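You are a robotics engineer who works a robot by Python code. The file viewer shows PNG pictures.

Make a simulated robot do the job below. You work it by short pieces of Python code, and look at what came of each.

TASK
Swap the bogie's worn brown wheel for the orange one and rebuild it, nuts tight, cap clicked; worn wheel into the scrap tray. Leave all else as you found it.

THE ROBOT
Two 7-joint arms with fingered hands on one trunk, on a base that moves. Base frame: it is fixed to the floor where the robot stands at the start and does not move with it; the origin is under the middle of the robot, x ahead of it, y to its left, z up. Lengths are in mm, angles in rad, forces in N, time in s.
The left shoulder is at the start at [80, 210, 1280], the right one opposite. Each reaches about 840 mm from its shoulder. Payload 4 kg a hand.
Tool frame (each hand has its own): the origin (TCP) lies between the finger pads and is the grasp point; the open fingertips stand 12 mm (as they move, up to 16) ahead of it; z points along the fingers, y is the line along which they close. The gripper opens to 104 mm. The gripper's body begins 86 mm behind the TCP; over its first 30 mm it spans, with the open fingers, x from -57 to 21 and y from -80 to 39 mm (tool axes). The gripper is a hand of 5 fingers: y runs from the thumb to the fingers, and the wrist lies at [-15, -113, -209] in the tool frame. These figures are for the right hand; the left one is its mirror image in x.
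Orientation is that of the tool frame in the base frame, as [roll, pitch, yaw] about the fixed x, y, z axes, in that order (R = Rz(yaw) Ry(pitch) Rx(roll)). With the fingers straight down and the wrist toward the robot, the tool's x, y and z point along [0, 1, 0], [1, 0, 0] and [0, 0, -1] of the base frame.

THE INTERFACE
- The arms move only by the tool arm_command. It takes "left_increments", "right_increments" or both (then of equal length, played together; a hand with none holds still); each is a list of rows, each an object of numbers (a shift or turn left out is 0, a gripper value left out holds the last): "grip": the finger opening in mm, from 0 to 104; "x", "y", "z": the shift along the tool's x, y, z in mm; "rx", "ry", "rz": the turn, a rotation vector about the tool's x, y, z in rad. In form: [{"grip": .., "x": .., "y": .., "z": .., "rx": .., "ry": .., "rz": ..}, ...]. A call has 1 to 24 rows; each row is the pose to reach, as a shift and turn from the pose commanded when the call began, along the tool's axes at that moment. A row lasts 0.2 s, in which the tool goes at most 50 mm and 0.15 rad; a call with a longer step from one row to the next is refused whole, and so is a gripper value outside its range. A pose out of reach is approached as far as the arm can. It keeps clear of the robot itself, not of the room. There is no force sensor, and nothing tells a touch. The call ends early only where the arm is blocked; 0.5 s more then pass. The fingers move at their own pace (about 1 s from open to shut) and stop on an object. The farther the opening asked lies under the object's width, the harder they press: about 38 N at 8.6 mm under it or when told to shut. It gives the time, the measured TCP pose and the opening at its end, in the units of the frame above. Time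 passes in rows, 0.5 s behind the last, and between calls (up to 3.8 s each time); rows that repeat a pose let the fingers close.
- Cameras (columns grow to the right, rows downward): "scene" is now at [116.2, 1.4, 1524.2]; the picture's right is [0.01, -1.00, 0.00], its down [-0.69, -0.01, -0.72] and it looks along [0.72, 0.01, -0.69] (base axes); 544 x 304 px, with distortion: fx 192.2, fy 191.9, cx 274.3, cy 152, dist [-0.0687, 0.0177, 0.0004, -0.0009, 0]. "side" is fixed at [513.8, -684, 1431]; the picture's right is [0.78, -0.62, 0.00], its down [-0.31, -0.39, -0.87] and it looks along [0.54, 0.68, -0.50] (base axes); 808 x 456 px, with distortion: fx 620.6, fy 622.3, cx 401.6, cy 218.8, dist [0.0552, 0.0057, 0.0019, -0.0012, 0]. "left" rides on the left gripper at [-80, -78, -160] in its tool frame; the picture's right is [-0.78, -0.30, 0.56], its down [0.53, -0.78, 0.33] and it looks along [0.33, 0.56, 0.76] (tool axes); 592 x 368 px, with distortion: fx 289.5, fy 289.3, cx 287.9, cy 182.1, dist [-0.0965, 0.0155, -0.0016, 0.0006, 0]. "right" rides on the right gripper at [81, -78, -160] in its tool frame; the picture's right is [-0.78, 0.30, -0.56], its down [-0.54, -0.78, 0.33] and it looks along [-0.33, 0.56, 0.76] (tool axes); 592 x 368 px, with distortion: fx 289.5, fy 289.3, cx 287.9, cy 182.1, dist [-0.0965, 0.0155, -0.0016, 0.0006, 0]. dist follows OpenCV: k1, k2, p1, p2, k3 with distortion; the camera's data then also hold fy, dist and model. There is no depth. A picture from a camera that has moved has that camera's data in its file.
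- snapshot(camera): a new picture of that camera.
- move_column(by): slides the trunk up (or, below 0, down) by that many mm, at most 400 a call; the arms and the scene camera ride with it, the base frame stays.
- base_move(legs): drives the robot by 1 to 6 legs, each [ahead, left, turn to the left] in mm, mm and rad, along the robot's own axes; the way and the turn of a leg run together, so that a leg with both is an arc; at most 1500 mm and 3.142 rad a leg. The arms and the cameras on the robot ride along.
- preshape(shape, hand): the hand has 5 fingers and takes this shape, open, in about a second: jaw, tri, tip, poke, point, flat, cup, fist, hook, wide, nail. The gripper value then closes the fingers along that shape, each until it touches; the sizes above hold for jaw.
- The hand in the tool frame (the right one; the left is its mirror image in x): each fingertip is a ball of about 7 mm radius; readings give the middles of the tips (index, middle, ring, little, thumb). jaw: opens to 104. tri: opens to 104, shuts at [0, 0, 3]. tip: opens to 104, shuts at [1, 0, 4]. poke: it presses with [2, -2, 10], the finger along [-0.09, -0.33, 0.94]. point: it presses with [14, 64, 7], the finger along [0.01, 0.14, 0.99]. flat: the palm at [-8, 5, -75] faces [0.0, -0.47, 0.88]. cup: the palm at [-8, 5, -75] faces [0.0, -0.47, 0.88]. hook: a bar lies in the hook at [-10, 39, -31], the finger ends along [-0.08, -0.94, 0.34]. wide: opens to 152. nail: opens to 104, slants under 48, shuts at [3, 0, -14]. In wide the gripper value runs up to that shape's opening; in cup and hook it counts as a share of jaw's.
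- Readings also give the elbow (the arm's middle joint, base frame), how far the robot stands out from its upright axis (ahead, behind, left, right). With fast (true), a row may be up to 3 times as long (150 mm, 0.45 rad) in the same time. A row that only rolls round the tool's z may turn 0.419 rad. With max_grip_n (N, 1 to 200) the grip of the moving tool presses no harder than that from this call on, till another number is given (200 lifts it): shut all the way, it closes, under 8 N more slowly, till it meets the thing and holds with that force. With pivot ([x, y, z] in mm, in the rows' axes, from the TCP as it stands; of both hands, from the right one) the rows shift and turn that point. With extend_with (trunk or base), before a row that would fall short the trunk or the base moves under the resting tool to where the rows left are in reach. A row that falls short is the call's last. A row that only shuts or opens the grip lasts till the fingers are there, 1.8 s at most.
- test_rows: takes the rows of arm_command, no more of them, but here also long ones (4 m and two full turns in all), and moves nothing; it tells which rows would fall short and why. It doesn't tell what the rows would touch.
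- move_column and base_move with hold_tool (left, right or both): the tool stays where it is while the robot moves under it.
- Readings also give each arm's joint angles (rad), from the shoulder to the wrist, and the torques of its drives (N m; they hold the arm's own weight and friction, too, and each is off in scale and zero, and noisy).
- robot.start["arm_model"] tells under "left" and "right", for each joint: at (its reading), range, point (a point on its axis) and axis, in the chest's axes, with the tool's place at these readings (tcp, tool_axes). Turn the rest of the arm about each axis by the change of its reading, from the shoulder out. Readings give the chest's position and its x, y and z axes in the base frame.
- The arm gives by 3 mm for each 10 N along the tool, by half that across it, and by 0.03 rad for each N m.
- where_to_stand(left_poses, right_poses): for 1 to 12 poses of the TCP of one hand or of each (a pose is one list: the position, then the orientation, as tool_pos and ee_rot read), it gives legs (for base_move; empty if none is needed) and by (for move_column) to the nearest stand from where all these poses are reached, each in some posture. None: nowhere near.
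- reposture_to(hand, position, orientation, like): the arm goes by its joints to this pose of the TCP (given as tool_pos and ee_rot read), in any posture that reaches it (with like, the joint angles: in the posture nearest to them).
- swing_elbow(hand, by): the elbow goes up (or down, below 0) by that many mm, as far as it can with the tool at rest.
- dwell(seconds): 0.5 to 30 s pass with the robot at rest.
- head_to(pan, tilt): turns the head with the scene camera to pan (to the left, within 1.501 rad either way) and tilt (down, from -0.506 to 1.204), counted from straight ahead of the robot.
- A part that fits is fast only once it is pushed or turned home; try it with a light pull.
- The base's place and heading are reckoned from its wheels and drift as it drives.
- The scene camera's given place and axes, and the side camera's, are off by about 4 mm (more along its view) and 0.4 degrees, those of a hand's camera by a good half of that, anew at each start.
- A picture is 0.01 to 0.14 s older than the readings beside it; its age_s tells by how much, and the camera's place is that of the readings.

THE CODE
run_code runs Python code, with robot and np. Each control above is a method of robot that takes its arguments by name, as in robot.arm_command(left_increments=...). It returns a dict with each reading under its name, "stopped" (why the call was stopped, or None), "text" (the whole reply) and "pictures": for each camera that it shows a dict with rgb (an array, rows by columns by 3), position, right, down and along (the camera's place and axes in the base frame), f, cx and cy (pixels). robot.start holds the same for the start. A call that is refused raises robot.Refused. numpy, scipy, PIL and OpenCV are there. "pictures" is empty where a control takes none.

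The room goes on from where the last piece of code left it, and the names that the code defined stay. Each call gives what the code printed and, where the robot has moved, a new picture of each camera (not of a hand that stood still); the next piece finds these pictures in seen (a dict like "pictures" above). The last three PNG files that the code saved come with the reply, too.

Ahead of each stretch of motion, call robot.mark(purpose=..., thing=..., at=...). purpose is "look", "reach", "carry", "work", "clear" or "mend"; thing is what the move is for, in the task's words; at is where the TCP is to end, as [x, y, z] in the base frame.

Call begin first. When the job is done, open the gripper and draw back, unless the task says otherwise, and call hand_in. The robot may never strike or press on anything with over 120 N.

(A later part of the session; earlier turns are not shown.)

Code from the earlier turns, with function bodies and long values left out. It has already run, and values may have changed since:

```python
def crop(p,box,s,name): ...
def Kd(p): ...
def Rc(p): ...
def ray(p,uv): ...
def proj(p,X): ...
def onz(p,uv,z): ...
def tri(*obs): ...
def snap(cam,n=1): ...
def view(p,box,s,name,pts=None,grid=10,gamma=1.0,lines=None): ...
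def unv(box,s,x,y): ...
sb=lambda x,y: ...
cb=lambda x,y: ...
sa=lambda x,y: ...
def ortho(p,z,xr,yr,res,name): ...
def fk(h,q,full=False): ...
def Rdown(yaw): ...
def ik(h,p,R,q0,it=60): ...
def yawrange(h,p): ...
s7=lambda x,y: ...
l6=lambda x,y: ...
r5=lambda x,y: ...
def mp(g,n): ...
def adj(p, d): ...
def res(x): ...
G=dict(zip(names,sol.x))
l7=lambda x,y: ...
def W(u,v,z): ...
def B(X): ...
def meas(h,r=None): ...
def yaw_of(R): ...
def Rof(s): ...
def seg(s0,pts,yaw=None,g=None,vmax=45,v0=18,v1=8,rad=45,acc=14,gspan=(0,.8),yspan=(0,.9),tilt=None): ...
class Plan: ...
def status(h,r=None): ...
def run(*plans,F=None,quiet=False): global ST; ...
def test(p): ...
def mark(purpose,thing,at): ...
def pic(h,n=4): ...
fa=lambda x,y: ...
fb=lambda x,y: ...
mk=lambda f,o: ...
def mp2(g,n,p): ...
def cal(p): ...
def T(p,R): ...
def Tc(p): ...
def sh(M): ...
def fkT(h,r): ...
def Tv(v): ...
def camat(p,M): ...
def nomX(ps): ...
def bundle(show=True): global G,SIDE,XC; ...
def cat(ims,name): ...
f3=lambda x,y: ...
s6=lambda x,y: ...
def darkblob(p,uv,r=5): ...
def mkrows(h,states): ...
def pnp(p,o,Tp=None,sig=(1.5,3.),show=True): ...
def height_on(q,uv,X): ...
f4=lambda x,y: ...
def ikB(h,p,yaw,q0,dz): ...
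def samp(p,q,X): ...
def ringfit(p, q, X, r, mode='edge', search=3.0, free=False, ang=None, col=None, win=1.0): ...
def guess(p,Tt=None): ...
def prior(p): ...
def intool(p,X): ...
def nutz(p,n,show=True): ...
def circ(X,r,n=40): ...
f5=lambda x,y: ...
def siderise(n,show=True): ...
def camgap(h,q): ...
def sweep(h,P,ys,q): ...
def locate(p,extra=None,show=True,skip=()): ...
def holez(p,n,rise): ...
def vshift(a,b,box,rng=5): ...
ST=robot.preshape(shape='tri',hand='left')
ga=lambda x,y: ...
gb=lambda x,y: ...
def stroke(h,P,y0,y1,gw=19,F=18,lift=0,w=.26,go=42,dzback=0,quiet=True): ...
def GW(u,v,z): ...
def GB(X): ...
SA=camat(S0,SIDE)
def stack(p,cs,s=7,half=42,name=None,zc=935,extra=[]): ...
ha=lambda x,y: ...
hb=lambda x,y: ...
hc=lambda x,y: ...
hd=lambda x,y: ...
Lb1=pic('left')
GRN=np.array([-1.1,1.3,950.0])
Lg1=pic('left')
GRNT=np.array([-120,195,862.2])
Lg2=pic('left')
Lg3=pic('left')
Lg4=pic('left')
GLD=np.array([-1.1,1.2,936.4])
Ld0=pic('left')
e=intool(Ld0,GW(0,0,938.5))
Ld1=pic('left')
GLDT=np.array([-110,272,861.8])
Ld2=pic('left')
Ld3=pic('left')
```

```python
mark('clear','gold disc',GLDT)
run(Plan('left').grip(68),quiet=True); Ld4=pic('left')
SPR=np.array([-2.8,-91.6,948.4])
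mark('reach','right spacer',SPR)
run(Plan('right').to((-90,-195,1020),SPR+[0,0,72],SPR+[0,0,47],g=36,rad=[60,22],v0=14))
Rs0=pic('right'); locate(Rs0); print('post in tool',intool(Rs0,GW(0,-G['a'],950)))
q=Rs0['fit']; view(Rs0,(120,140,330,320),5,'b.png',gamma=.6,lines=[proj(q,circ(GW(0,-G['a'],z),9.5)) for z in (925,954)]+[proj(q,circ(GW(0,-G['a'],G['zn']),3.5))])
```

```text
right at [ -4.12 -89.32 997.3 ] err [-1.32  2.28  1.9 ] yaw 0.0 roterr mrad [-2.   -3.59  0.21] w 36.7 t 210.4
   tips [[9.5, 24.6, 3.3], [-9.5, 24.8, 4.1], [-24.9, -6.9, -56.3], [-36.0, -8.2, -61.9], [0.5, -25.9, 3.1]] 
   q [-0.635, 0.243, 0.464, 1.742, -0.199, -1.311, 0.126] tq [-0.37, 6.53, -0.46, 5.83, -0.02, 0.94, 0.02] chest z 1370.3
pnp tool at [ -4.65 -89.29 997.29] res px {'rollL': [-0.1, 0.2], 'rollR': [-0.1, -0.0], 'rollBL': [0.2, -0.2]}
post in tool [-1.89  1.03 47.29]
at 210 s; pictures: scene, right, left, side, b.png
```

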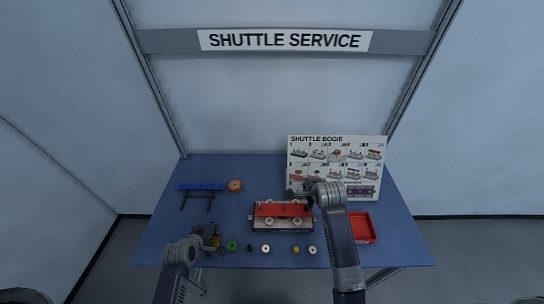

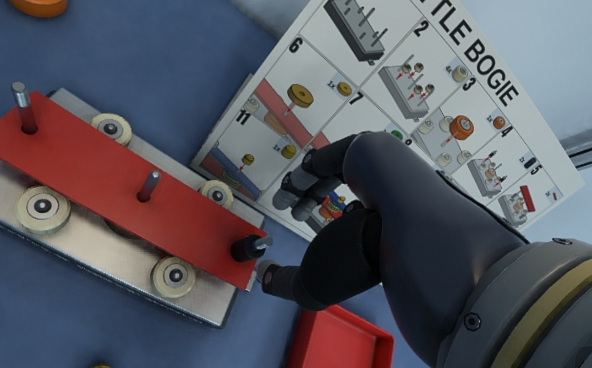

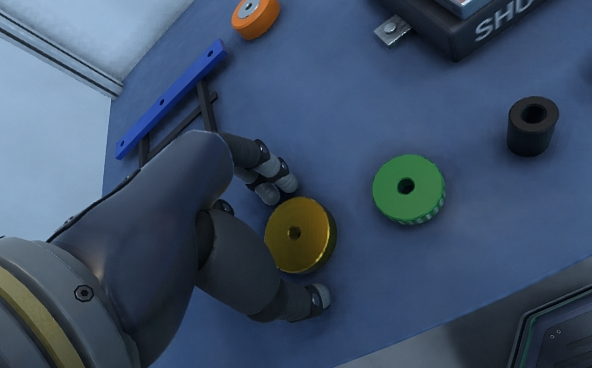

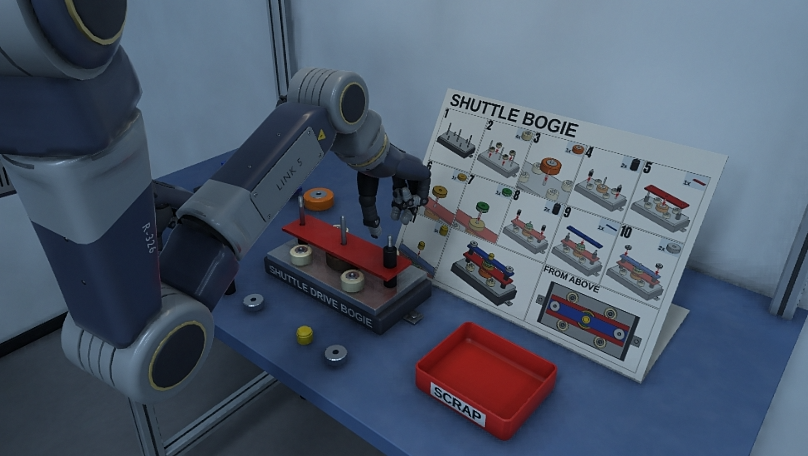

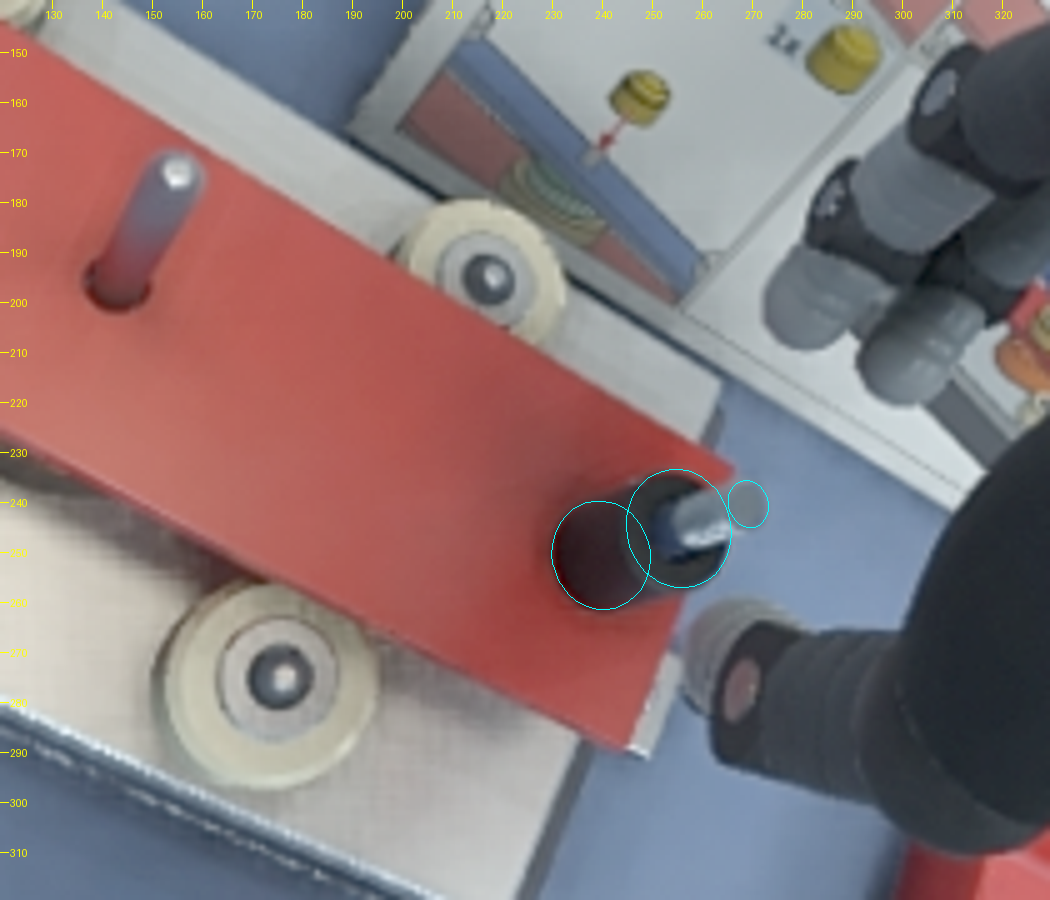

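```python
SPR=np.array([-2.5,-93.2,947.4])
run(Plan('right').to(SPR+[0,0,25],SPR,g=32,vmax=20,v0=14,v1=6,rad=10).grip(10),F=7)
Rs1=pic('right'); locate(Rs1); e=intool(Rs1,GW(0,-G['a'],954)); print('post in tool',e)
assert np.abs(e[:2]).max()<2.5 and ST['right_gripper_width']>12
SPRT=np.array([-135,-168,872.6])
mark('carry','right spacer',SPRT)
run(Plan('right').to(SPR+[0,0,62],vmax=13,v0=5,v1=12,acc=4),quiet=True)
Rs2=pic('right'); locate(Rs2)
cat([view(p,(245,200,315,270),8,None,gamma=.5) for p in (Rs1,Rs2)],'a.png')
```

```text
right at [ -2.45 -92.46 948.3 ] err [0.05 0.74 0.9 ] yaw 0.0 roterr mrad [-1.   -1.59  0.2 ] w 16.4 t 213.0
   tips [[9.3, 14.1, 3.8], [-8.7, 14.4, 2.8], [-24.0, -7.6, -59.6], [-37.3, -7.9, -66.9], [-0.1, -15.1, 3.4]] 
   q [-0.632, 0.18, 0.461, 1.635, -0.182, -1.154, 0.161] tq [0.22, 7.03, -0.17, 5.7, -0.26, 0.91, -0.01] chest z 1370.3
pnp tool at [ -3.94 -91.79 948.75] res px {'rollL': [-0.1, 0.3], 'rollR': [-0.2, 0.0], 'rollBL': [0.1, -0.2], 'rollBR': [0.1, -0.2]}
post in tool [ 0.58  0.47 -5.25]
pnp tool at [  -4.66  -91.6  1010.54] res px {'rollL': [0.0, 0.2], 'rollR': [-0.2, -0.1], 'rollBL': [0.1, 0.0], 'rollBR': [-0.0, -0.2]}
at 215 s; pictures: scene, right, side, a.png
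```

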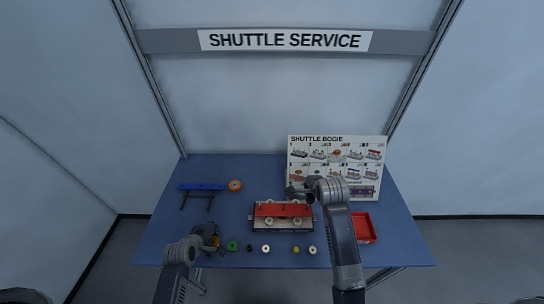

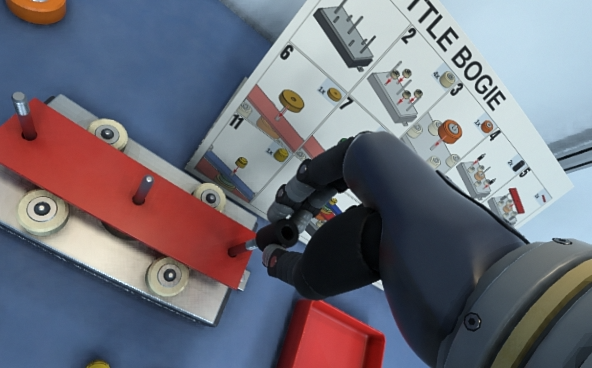

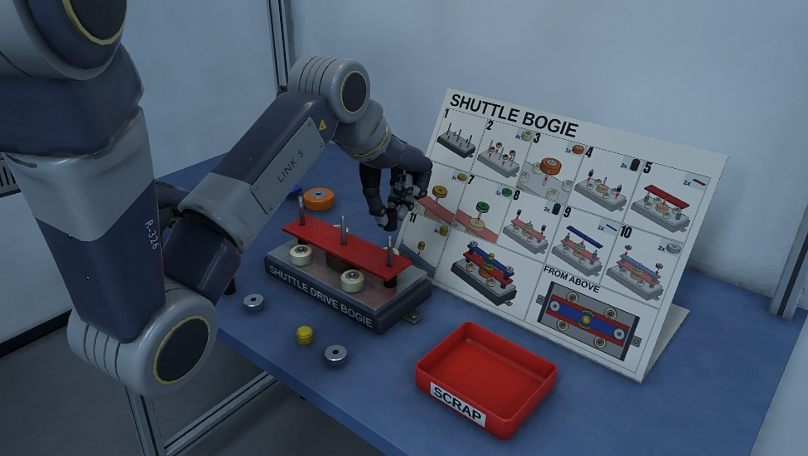

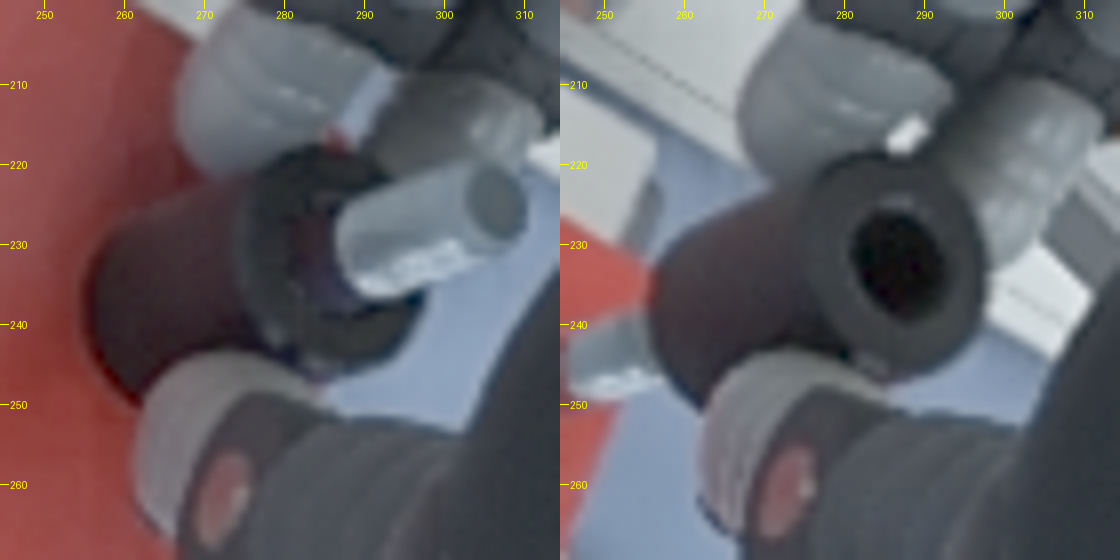

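```python
run(Plan('right').to((-135,-168,1009),SPRT,rad=75,v0=14,v1=4,acc=10))
Rs3=pic('right')
mark('clear','right spacer',SPRT)
run(Plan('right').grip(36),quiet=True); Rs4=pic('right')
cat([view(p,(245,200,315,270),8,None,gamma=.5) for p in (Rs3,Rs4)],'a.png')
RED=np.array([-0.9,1.2,925.0])
mark('reach','red plate',RED)
run(Plan('left').to(GLDT+[0,0,165],RED+[0,0,95],RED+[0,0,50],g=74,rad=[100,32],v0=12))
Lr0=pic('left'); locate(Lr0); e=intool(Lr0,GW(0,0,925)); print('axle in tool',e)
q=Lr0['fit']
view(Lr0,(230,120,510,345),5,'b.png',gamma=.8,lines=[proj(q,circ(GW(0,0,974),2))]+[proj(q,circ(GW(0,-G['a'],G['zn']),3.5))])
```

```text
right at [-136.48 -167.14  874.4 ] err [-1.48  0.86  1.8 ] yaw 0.0 roterr mrad [-1.   -1.59  0.2 ] w 13.7 t 217.0
   tips [[9.2, 12.4, 4.6], [-7.9, 13.2, 4.1], [-25.3, -4.4, -65.0], [-36.7, -5.7, -69.8], [-0.1, -15.1, 3.4]] 
   q [-0.599, -0.405, 0.398, 1.826, -0.014, -0.819, 0.278] tq [-0.16, 0.02, 0.9, 6.33, -0.21, 0.8, 0.05] chest z 1369.7
left at [ -3.42   0.76 976.3 ] err [-2.52 -0.44  1.3 ] yaw 0.0 roterr mrad [3.   2.59 1.21] w 72.2 t 221.6
   tips [[-9.1, 42.8, 3.8], [9.3, 44.5, 4.3], [25.2, -7.0, -55.1], [36.6, -7.7, -61.5], [-0.6, -44.4, 3.4]] 
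   q [-0.508, 0.401, -0.166, 1.449, -0.337, -1.339, 0.677] tq [-0.12, 9.85, 0.18, 6.33, -0.56, 0.56, 0.08] chest z 1369.4
pnp tool at [ -3.63   0.71 975.24] res px {'rollR': [-0.1, 0.0], 'rollBL': [0.3, 0.3], 'rollBR': [-0.1, -0.2]}
axle in tool [-0.04  0.47 50.24]
at 222 s; pictures: scene, right, left, side, a.png, b.png
```

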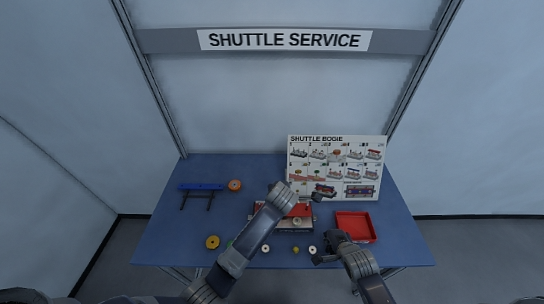

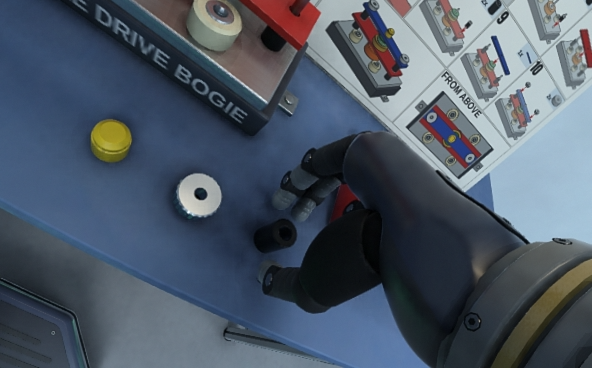

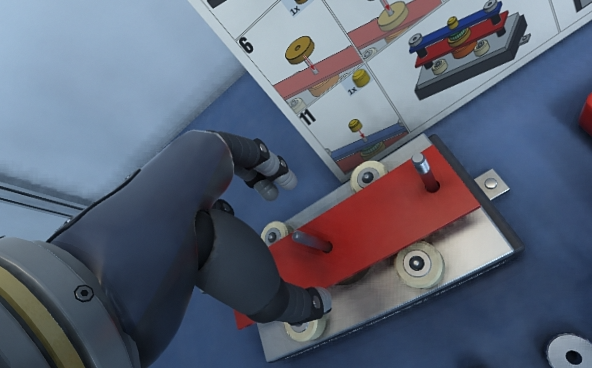

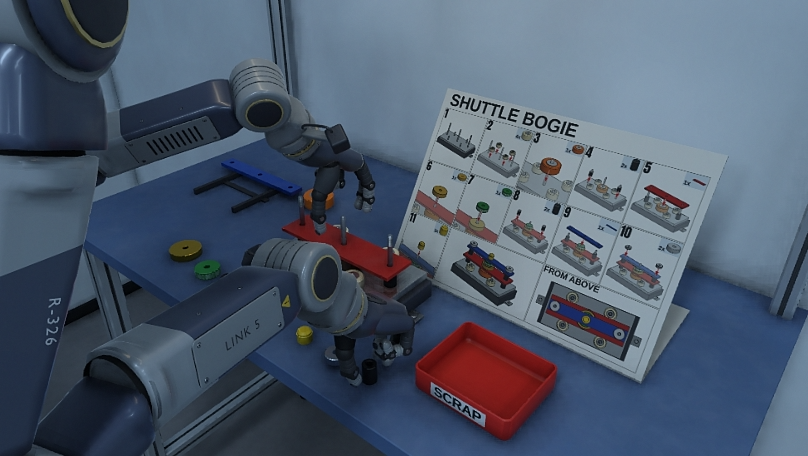

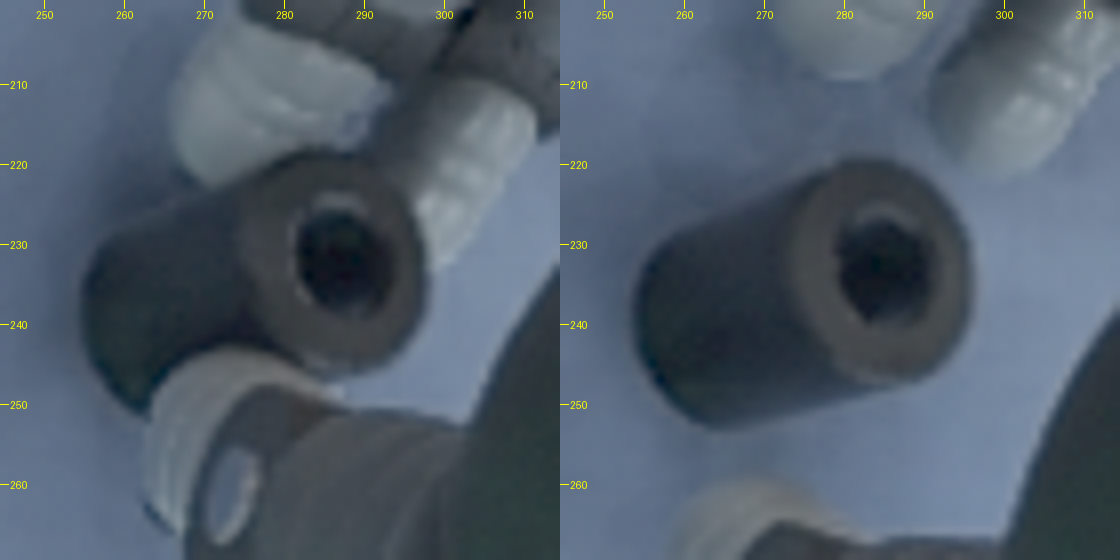

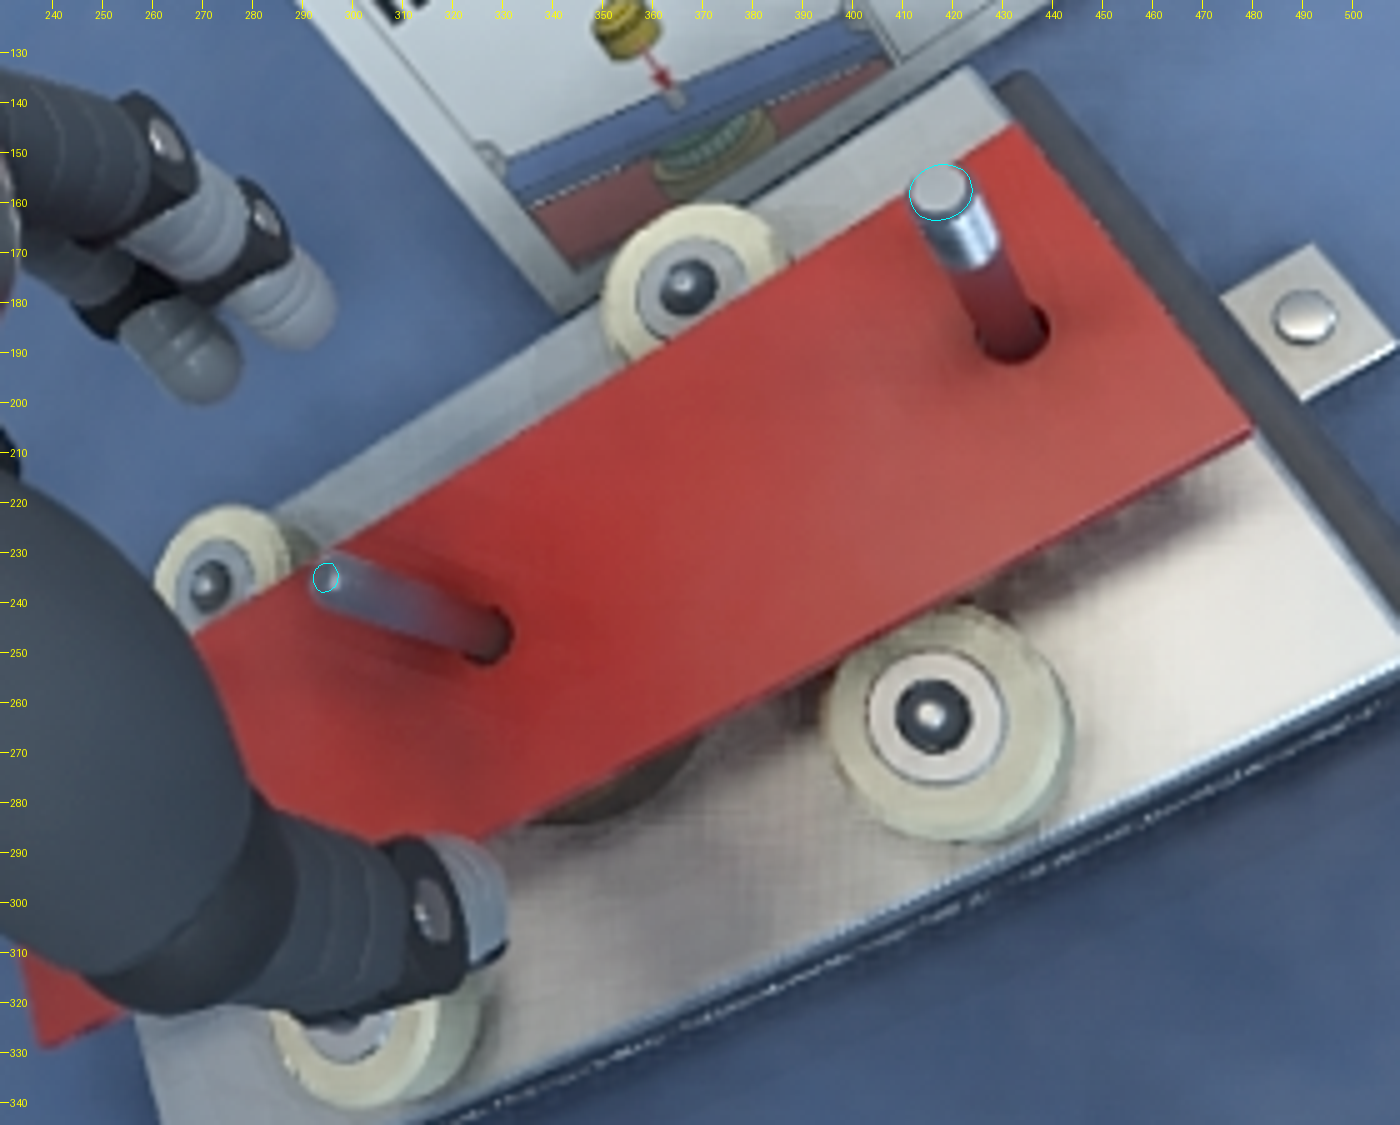

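```python
RED=np.array([-0.6,1.3,925.0])
run(Plan('left').to(RED,g=70,vmax=18,v0=14,v1=5).grip(47.5),F=18)
Lr1=pic('left'); locate(Lr1); print('axle in tool',intool(Lr1,GW(0,0,925)))
assert ST['left_gripper_width']>48.5
mark('carry','red plate',RED+[0,0,70])
run(Plan('left').to(RED+[0,0,70],vmax=9,v0=4,v1=9,acc=2))
Lr2=pic('left'); locate(Lr2)
view(Lr1,(170,90,510,345),4,'a.png',gamma=.8); view(Lr2,(170,90,510,345),4,'b.png',gamma=.8)
```

```text
left at [ -0.8   1.  924.4] err [-0.2 -0.3 -0.6] yaw 0.0 roterr mrad [3.   4.59 1.21] w 49.5 t 224.0
   tips [[-9.1, 32.0, 2.9], [8.7, 31.6, 4.5], [25.4, -6.9, -60.8], [36.3, -7.8, -67.7], [0.1, -33.7, 3.1]] 
   q [-0.504, 0.363, -0.169, 1.325, -0.36, -1.187, 0.737] tq [0.11, 10.6, 0.09, 6.35, -0.61, 0.71, 0.02] chest z 1369.4
pnp tool at [ -1.74   0.5  925.47] res px {'rollR': [0.1, 0.1], 'rollBR': [-0.1, -0.1]}
axle in tool [ 0.33 -1.58  0.47]
left at [ -2.5    1.68 995.7 ] err [-1.9   0.38  0.7 ] yaw 0.0 roterr mrad [3.   4.59 1.21] w 49.8 t 226.3
   tips [[-9.1, 32.0, 2.9], [8.7, 31.6, 4.5], [25.4, -4.3, -65.1], [36.3, -5.9, -71.4], [0.1, -33.7, 3.1]] 
   q [-0.506, 0.426, -0.162, 1.487, -0.328, -1.396, 0.653] tq [0.18, 11.74, 0.39, 6.3, -0.61, 0.82, 0.05] chest z 1369.4
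pnp tool at [ -2.19   1.12 994.61] res px {'rollL': [0.2, -0.2], 'rollR': [-0.1, 0.1]}
at 226 s; pictures: scene, left, side, a.png, b.png
```

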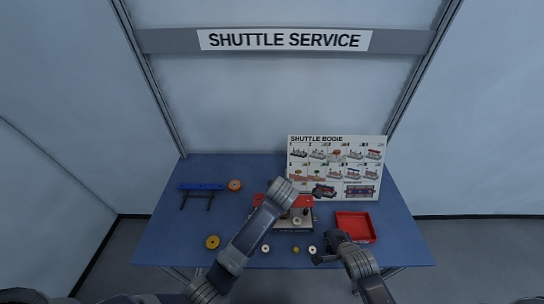

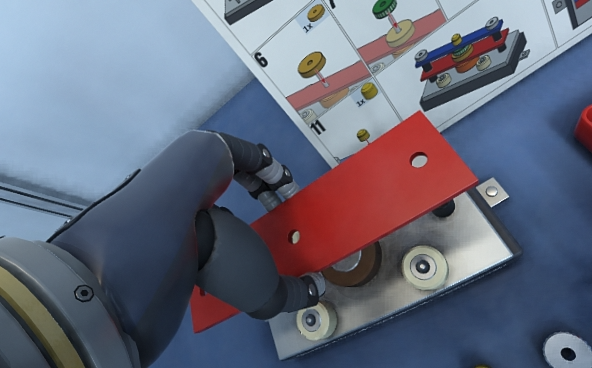

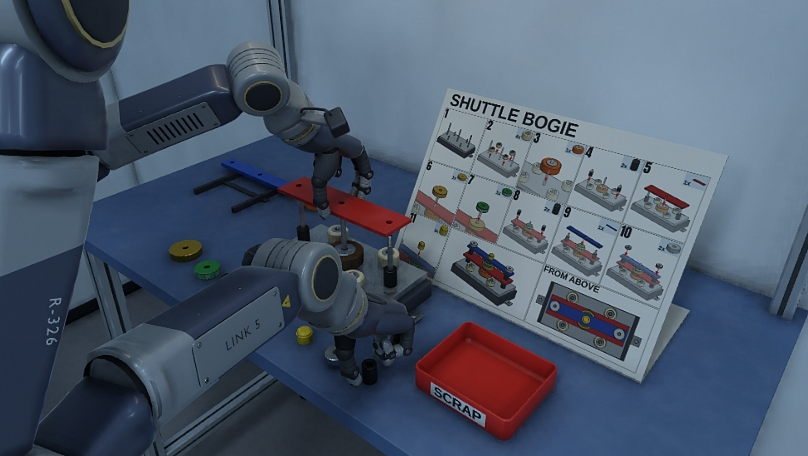

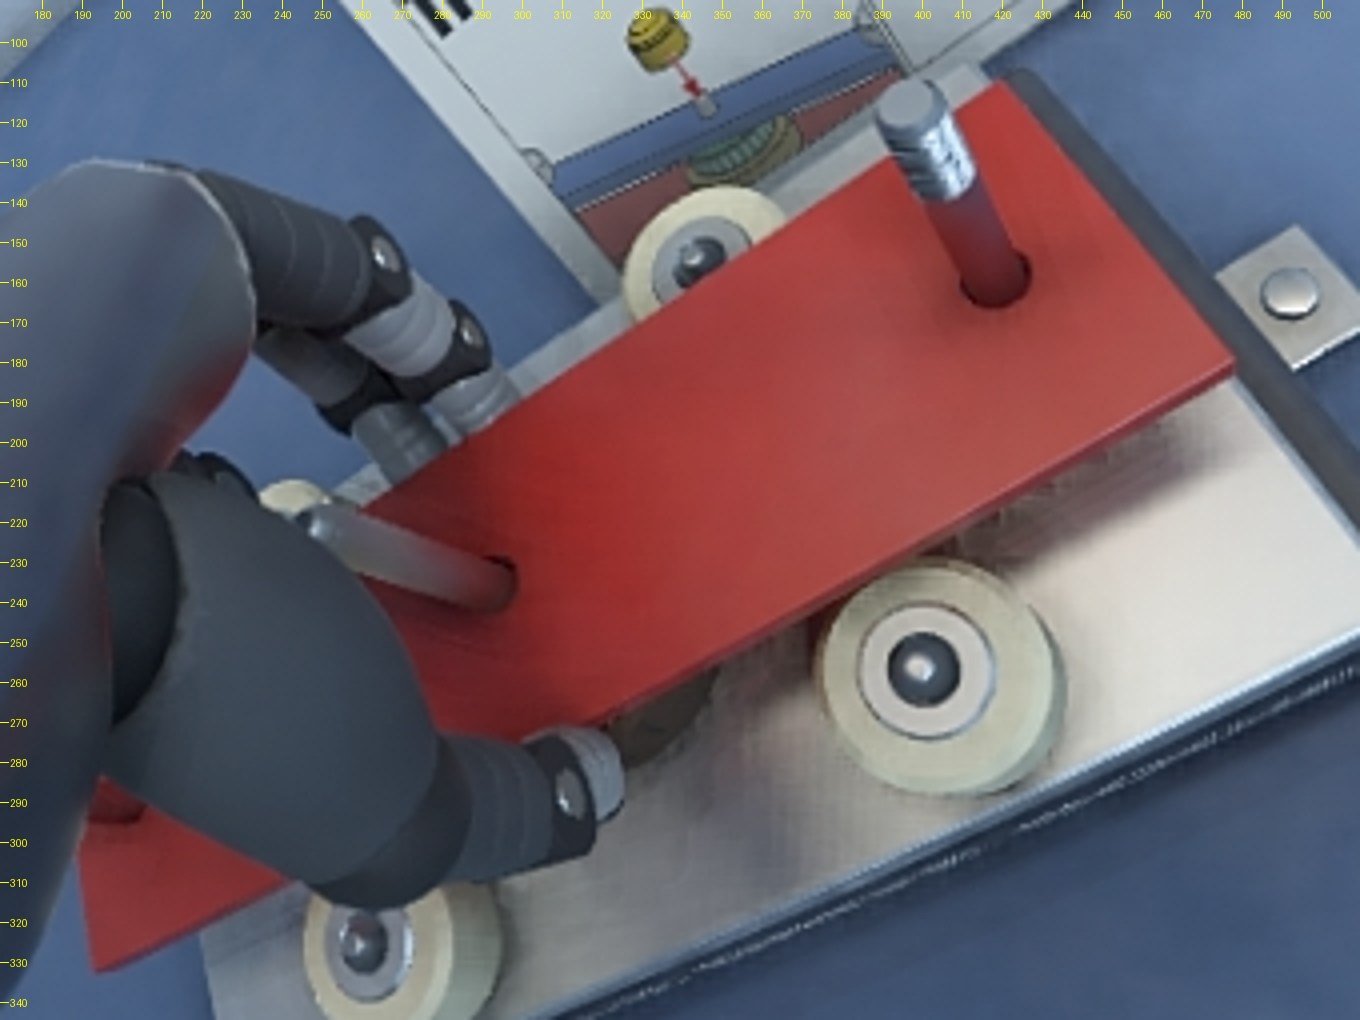

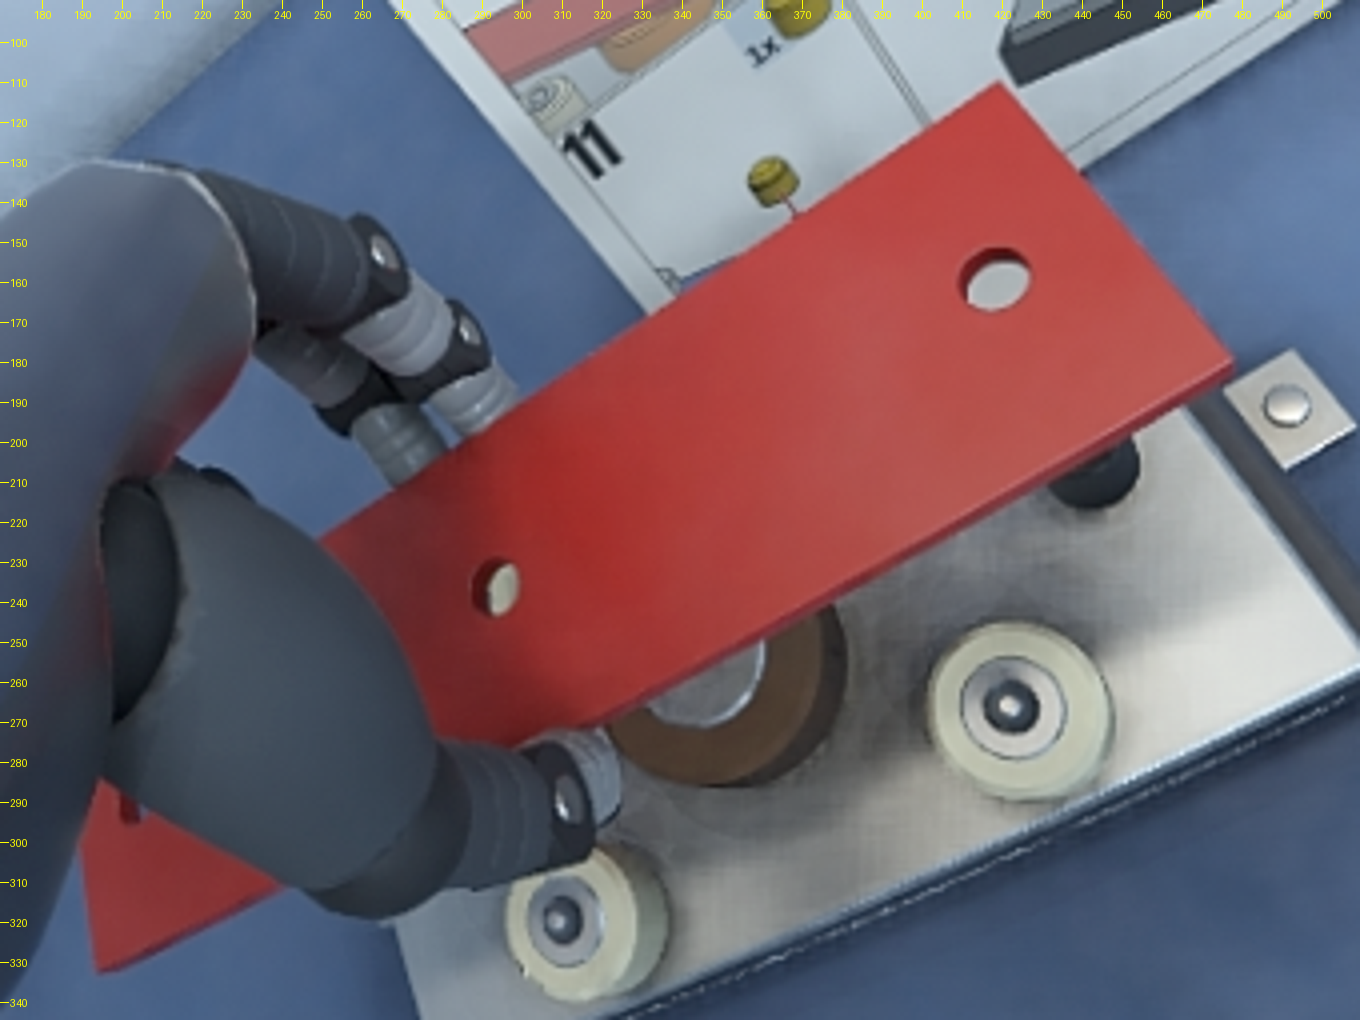

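```python
def toolpt(p,x,y,z): return p['Tt'][:3,3]+p['Tt'][:3,:3]@np.array([x,y,z],float)
kb=np.linalg.norm(np.diff(proj(Lb1['fit'],[toolpt(Lb1,-110,-15,z) for z in(1,2)]),axis=0)); kr=np.linalg.norm(np.diff(proj(Lr2['fit'],[toolpt(Lr2,-110,-28,z) for z in(1,2)]),axis=0))
print('thickness blue, red',5/kb,4.5/kr)
dt=float(np.clip(5/kb-4.5/kr,0,2))
REDT=np.array([61,386.5,869.3-dt-.4])
mark('carry','red plate',REDT)
pl=Plan('left').to((10,170,1002),(61,386.5,995),REDT,rad=[80,80],v0=10,v1=4,acc=9,vmax=42)
run(pl)
Lr3=pic('left'); view(Lr3,(170,90,510,345),4,'a.png',gamma=.7)
S_=pic('side'); view(S_,(170,130,340,230),8,'b.png',gamma=.6)
```

```text
thickness blue, red 6.847269181265841 6.882774731278446
left at [ 59.45 388.13 871.5 ] err [-1.55  1.63  2.6 ] yaw 0.0 roterr mrad [2.   2.59 1.21] w 49.8 t 230.5
   tips [[-9.1, 32.0, 2.9], [8.7, 31.6, 4.5], [25.4, -4.3, -65.1], [36.3, -5.9, -71.4], [0.1, -33.7, 3.1]] 
   q [0.272, 0.414, 0.225, 1.082, 0.251, -0.922, -0.592] tq [-0.23, 11.12, -0.41, 7.53, 0.4, 0.82, 0.11] chest z 1368.8
at 231 s; pictures: scene, left, side, a.png, b.png
```

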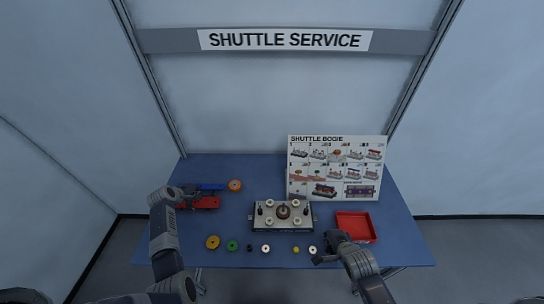

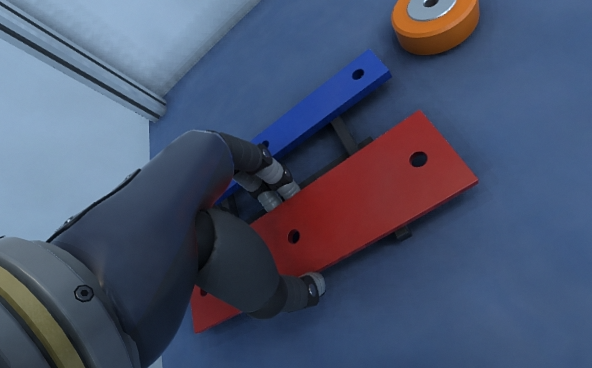

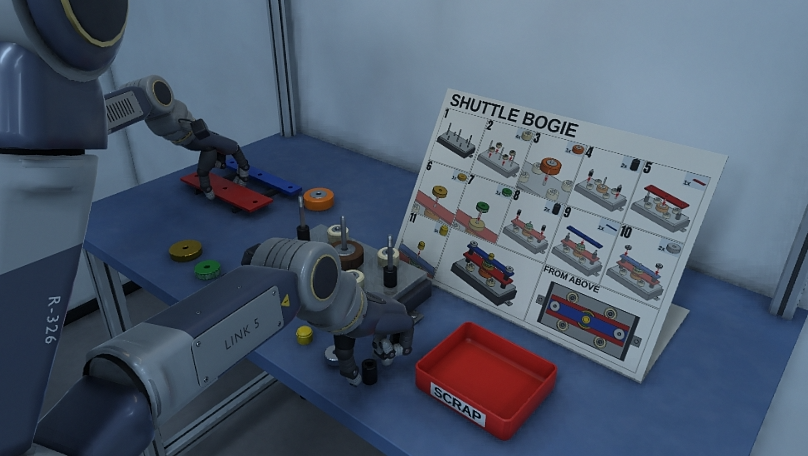

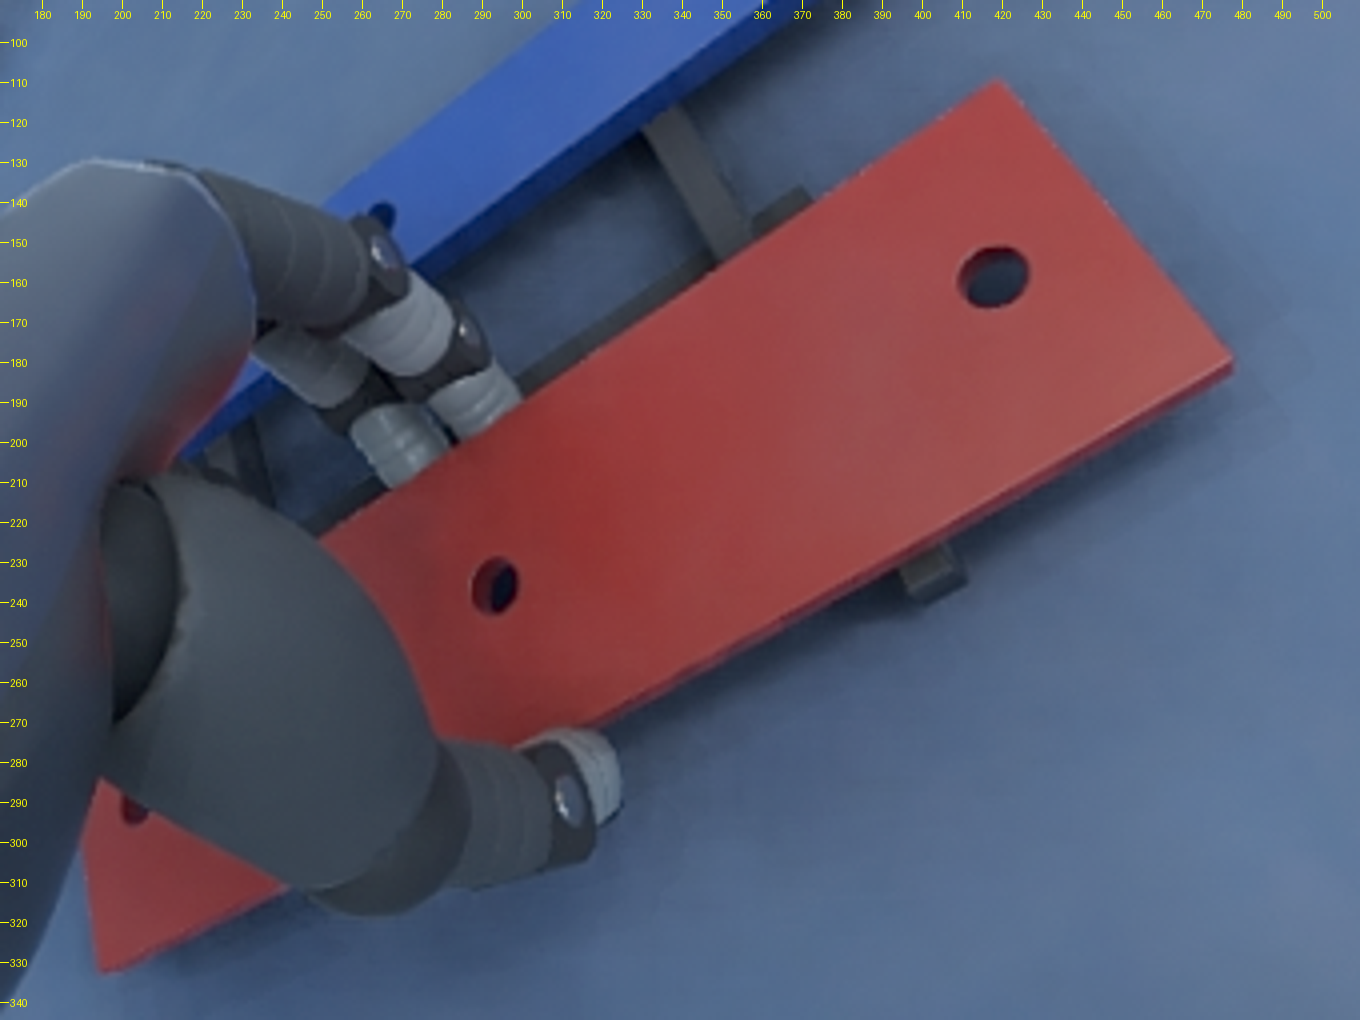

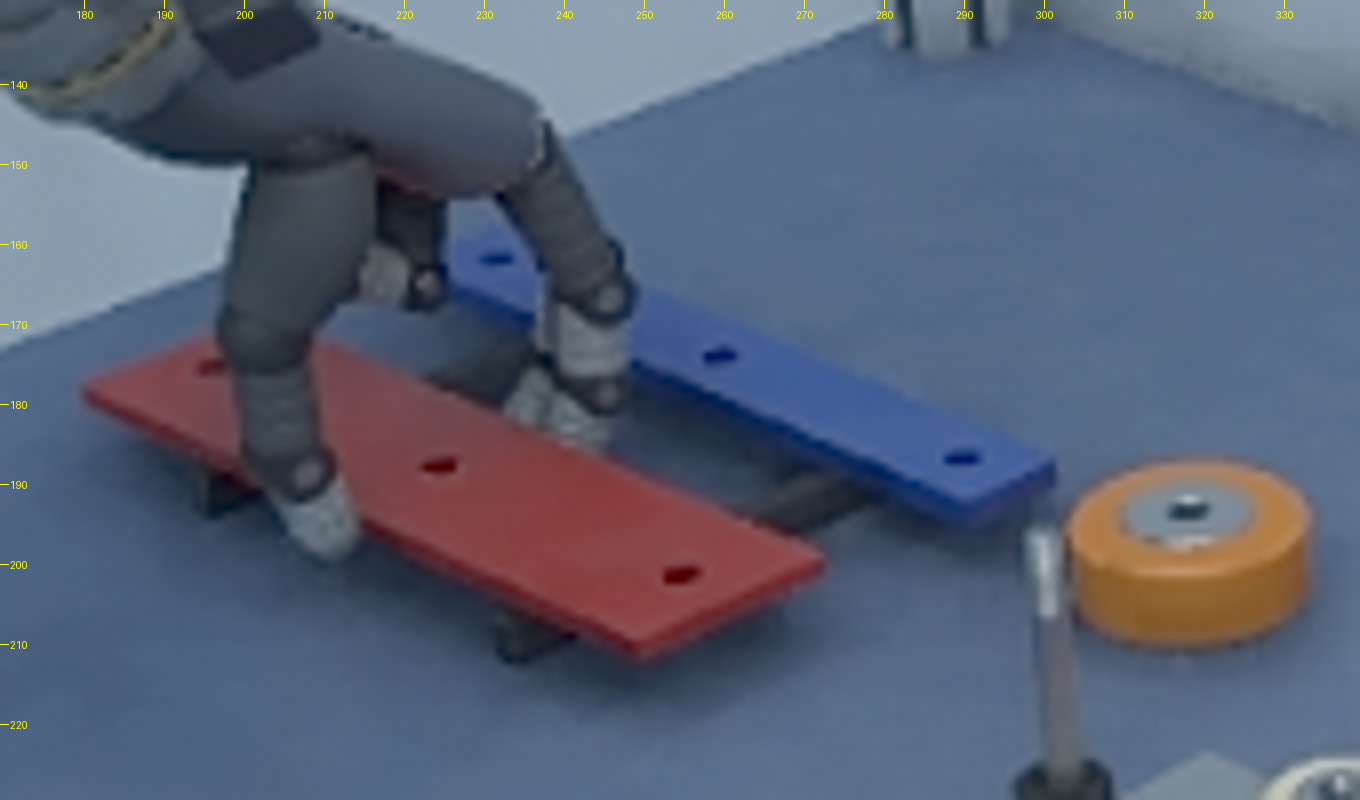

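```python
mark('clear','red plate',REDT)
run(Plan('left').grip(70),quiet=True); Lr4=pic('left')
cat([view(p,(400,100,490,190),6,None,gamma=.8) for p in (Lr3,Lr4)],'a.png')
BRN=np.array([-2.4,-0.6,909.0])
mark('reach','worn brown wheel',BRN)
run(Plan('right').to(SPRT+[0,0,150],BRN+[0,0,112],BRN+[0,0,62],g=78,rad=[90,32],v0=12,gspan=(.15,.8)))
Rw0=pic('right'); locate(Rw0); print('axle in tool',intool(Rw0,GW(0,0,912)))
q=Rw0['fit']
view(Rw0,(170,170,330,330),7,'b.png',gamma=.6,lines=[proj(q,circ(GW(0,0,z),r_)) for r_,z in((28,912),(28,893),(14,913))])
S_=pic('side'); view(S_,(300,200,400,290),9,'c.png',gamma=.6,lines=[proj(SA,circ(GW(0,0,z),r_)) for r_,z in((28,912),(28,893))])
```

```text
right at [ -3.39  -0.07 972.6 ] err [-0.99  0.53  1.6 ] yaw 0.0 roterr mrad [-1.   -1.59  0.2 ] w 80.0 t 235.3
   tips [[8.8, 45.4, 4.2], [-7.9, 46.7, 4.0], [-24.3, -7.1, -54.7], [-36.0, -9.6, -62.3], [-0.6, -46.4, 3.4]] 
   q [-0.754, 0.298, 0.326, 1.576, -0.353, -1.258, 0.407] tq [0.03, 7.59, -0.57, 5.86, -0.26, 0.77, 0.0] chest z 1369.3
pnp tool at [ -4.43   0.06 972.08] res px {'rollL': [-0.0, -0.0], 'rollBL': [-0.1, 0.0], 'rollBR': [0.1, 0.1]}
axle in tool [ 0.84  1.07 60.08]
at 235 s; pictures: scene, right, left, side, a.png, b.png, c.png
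```

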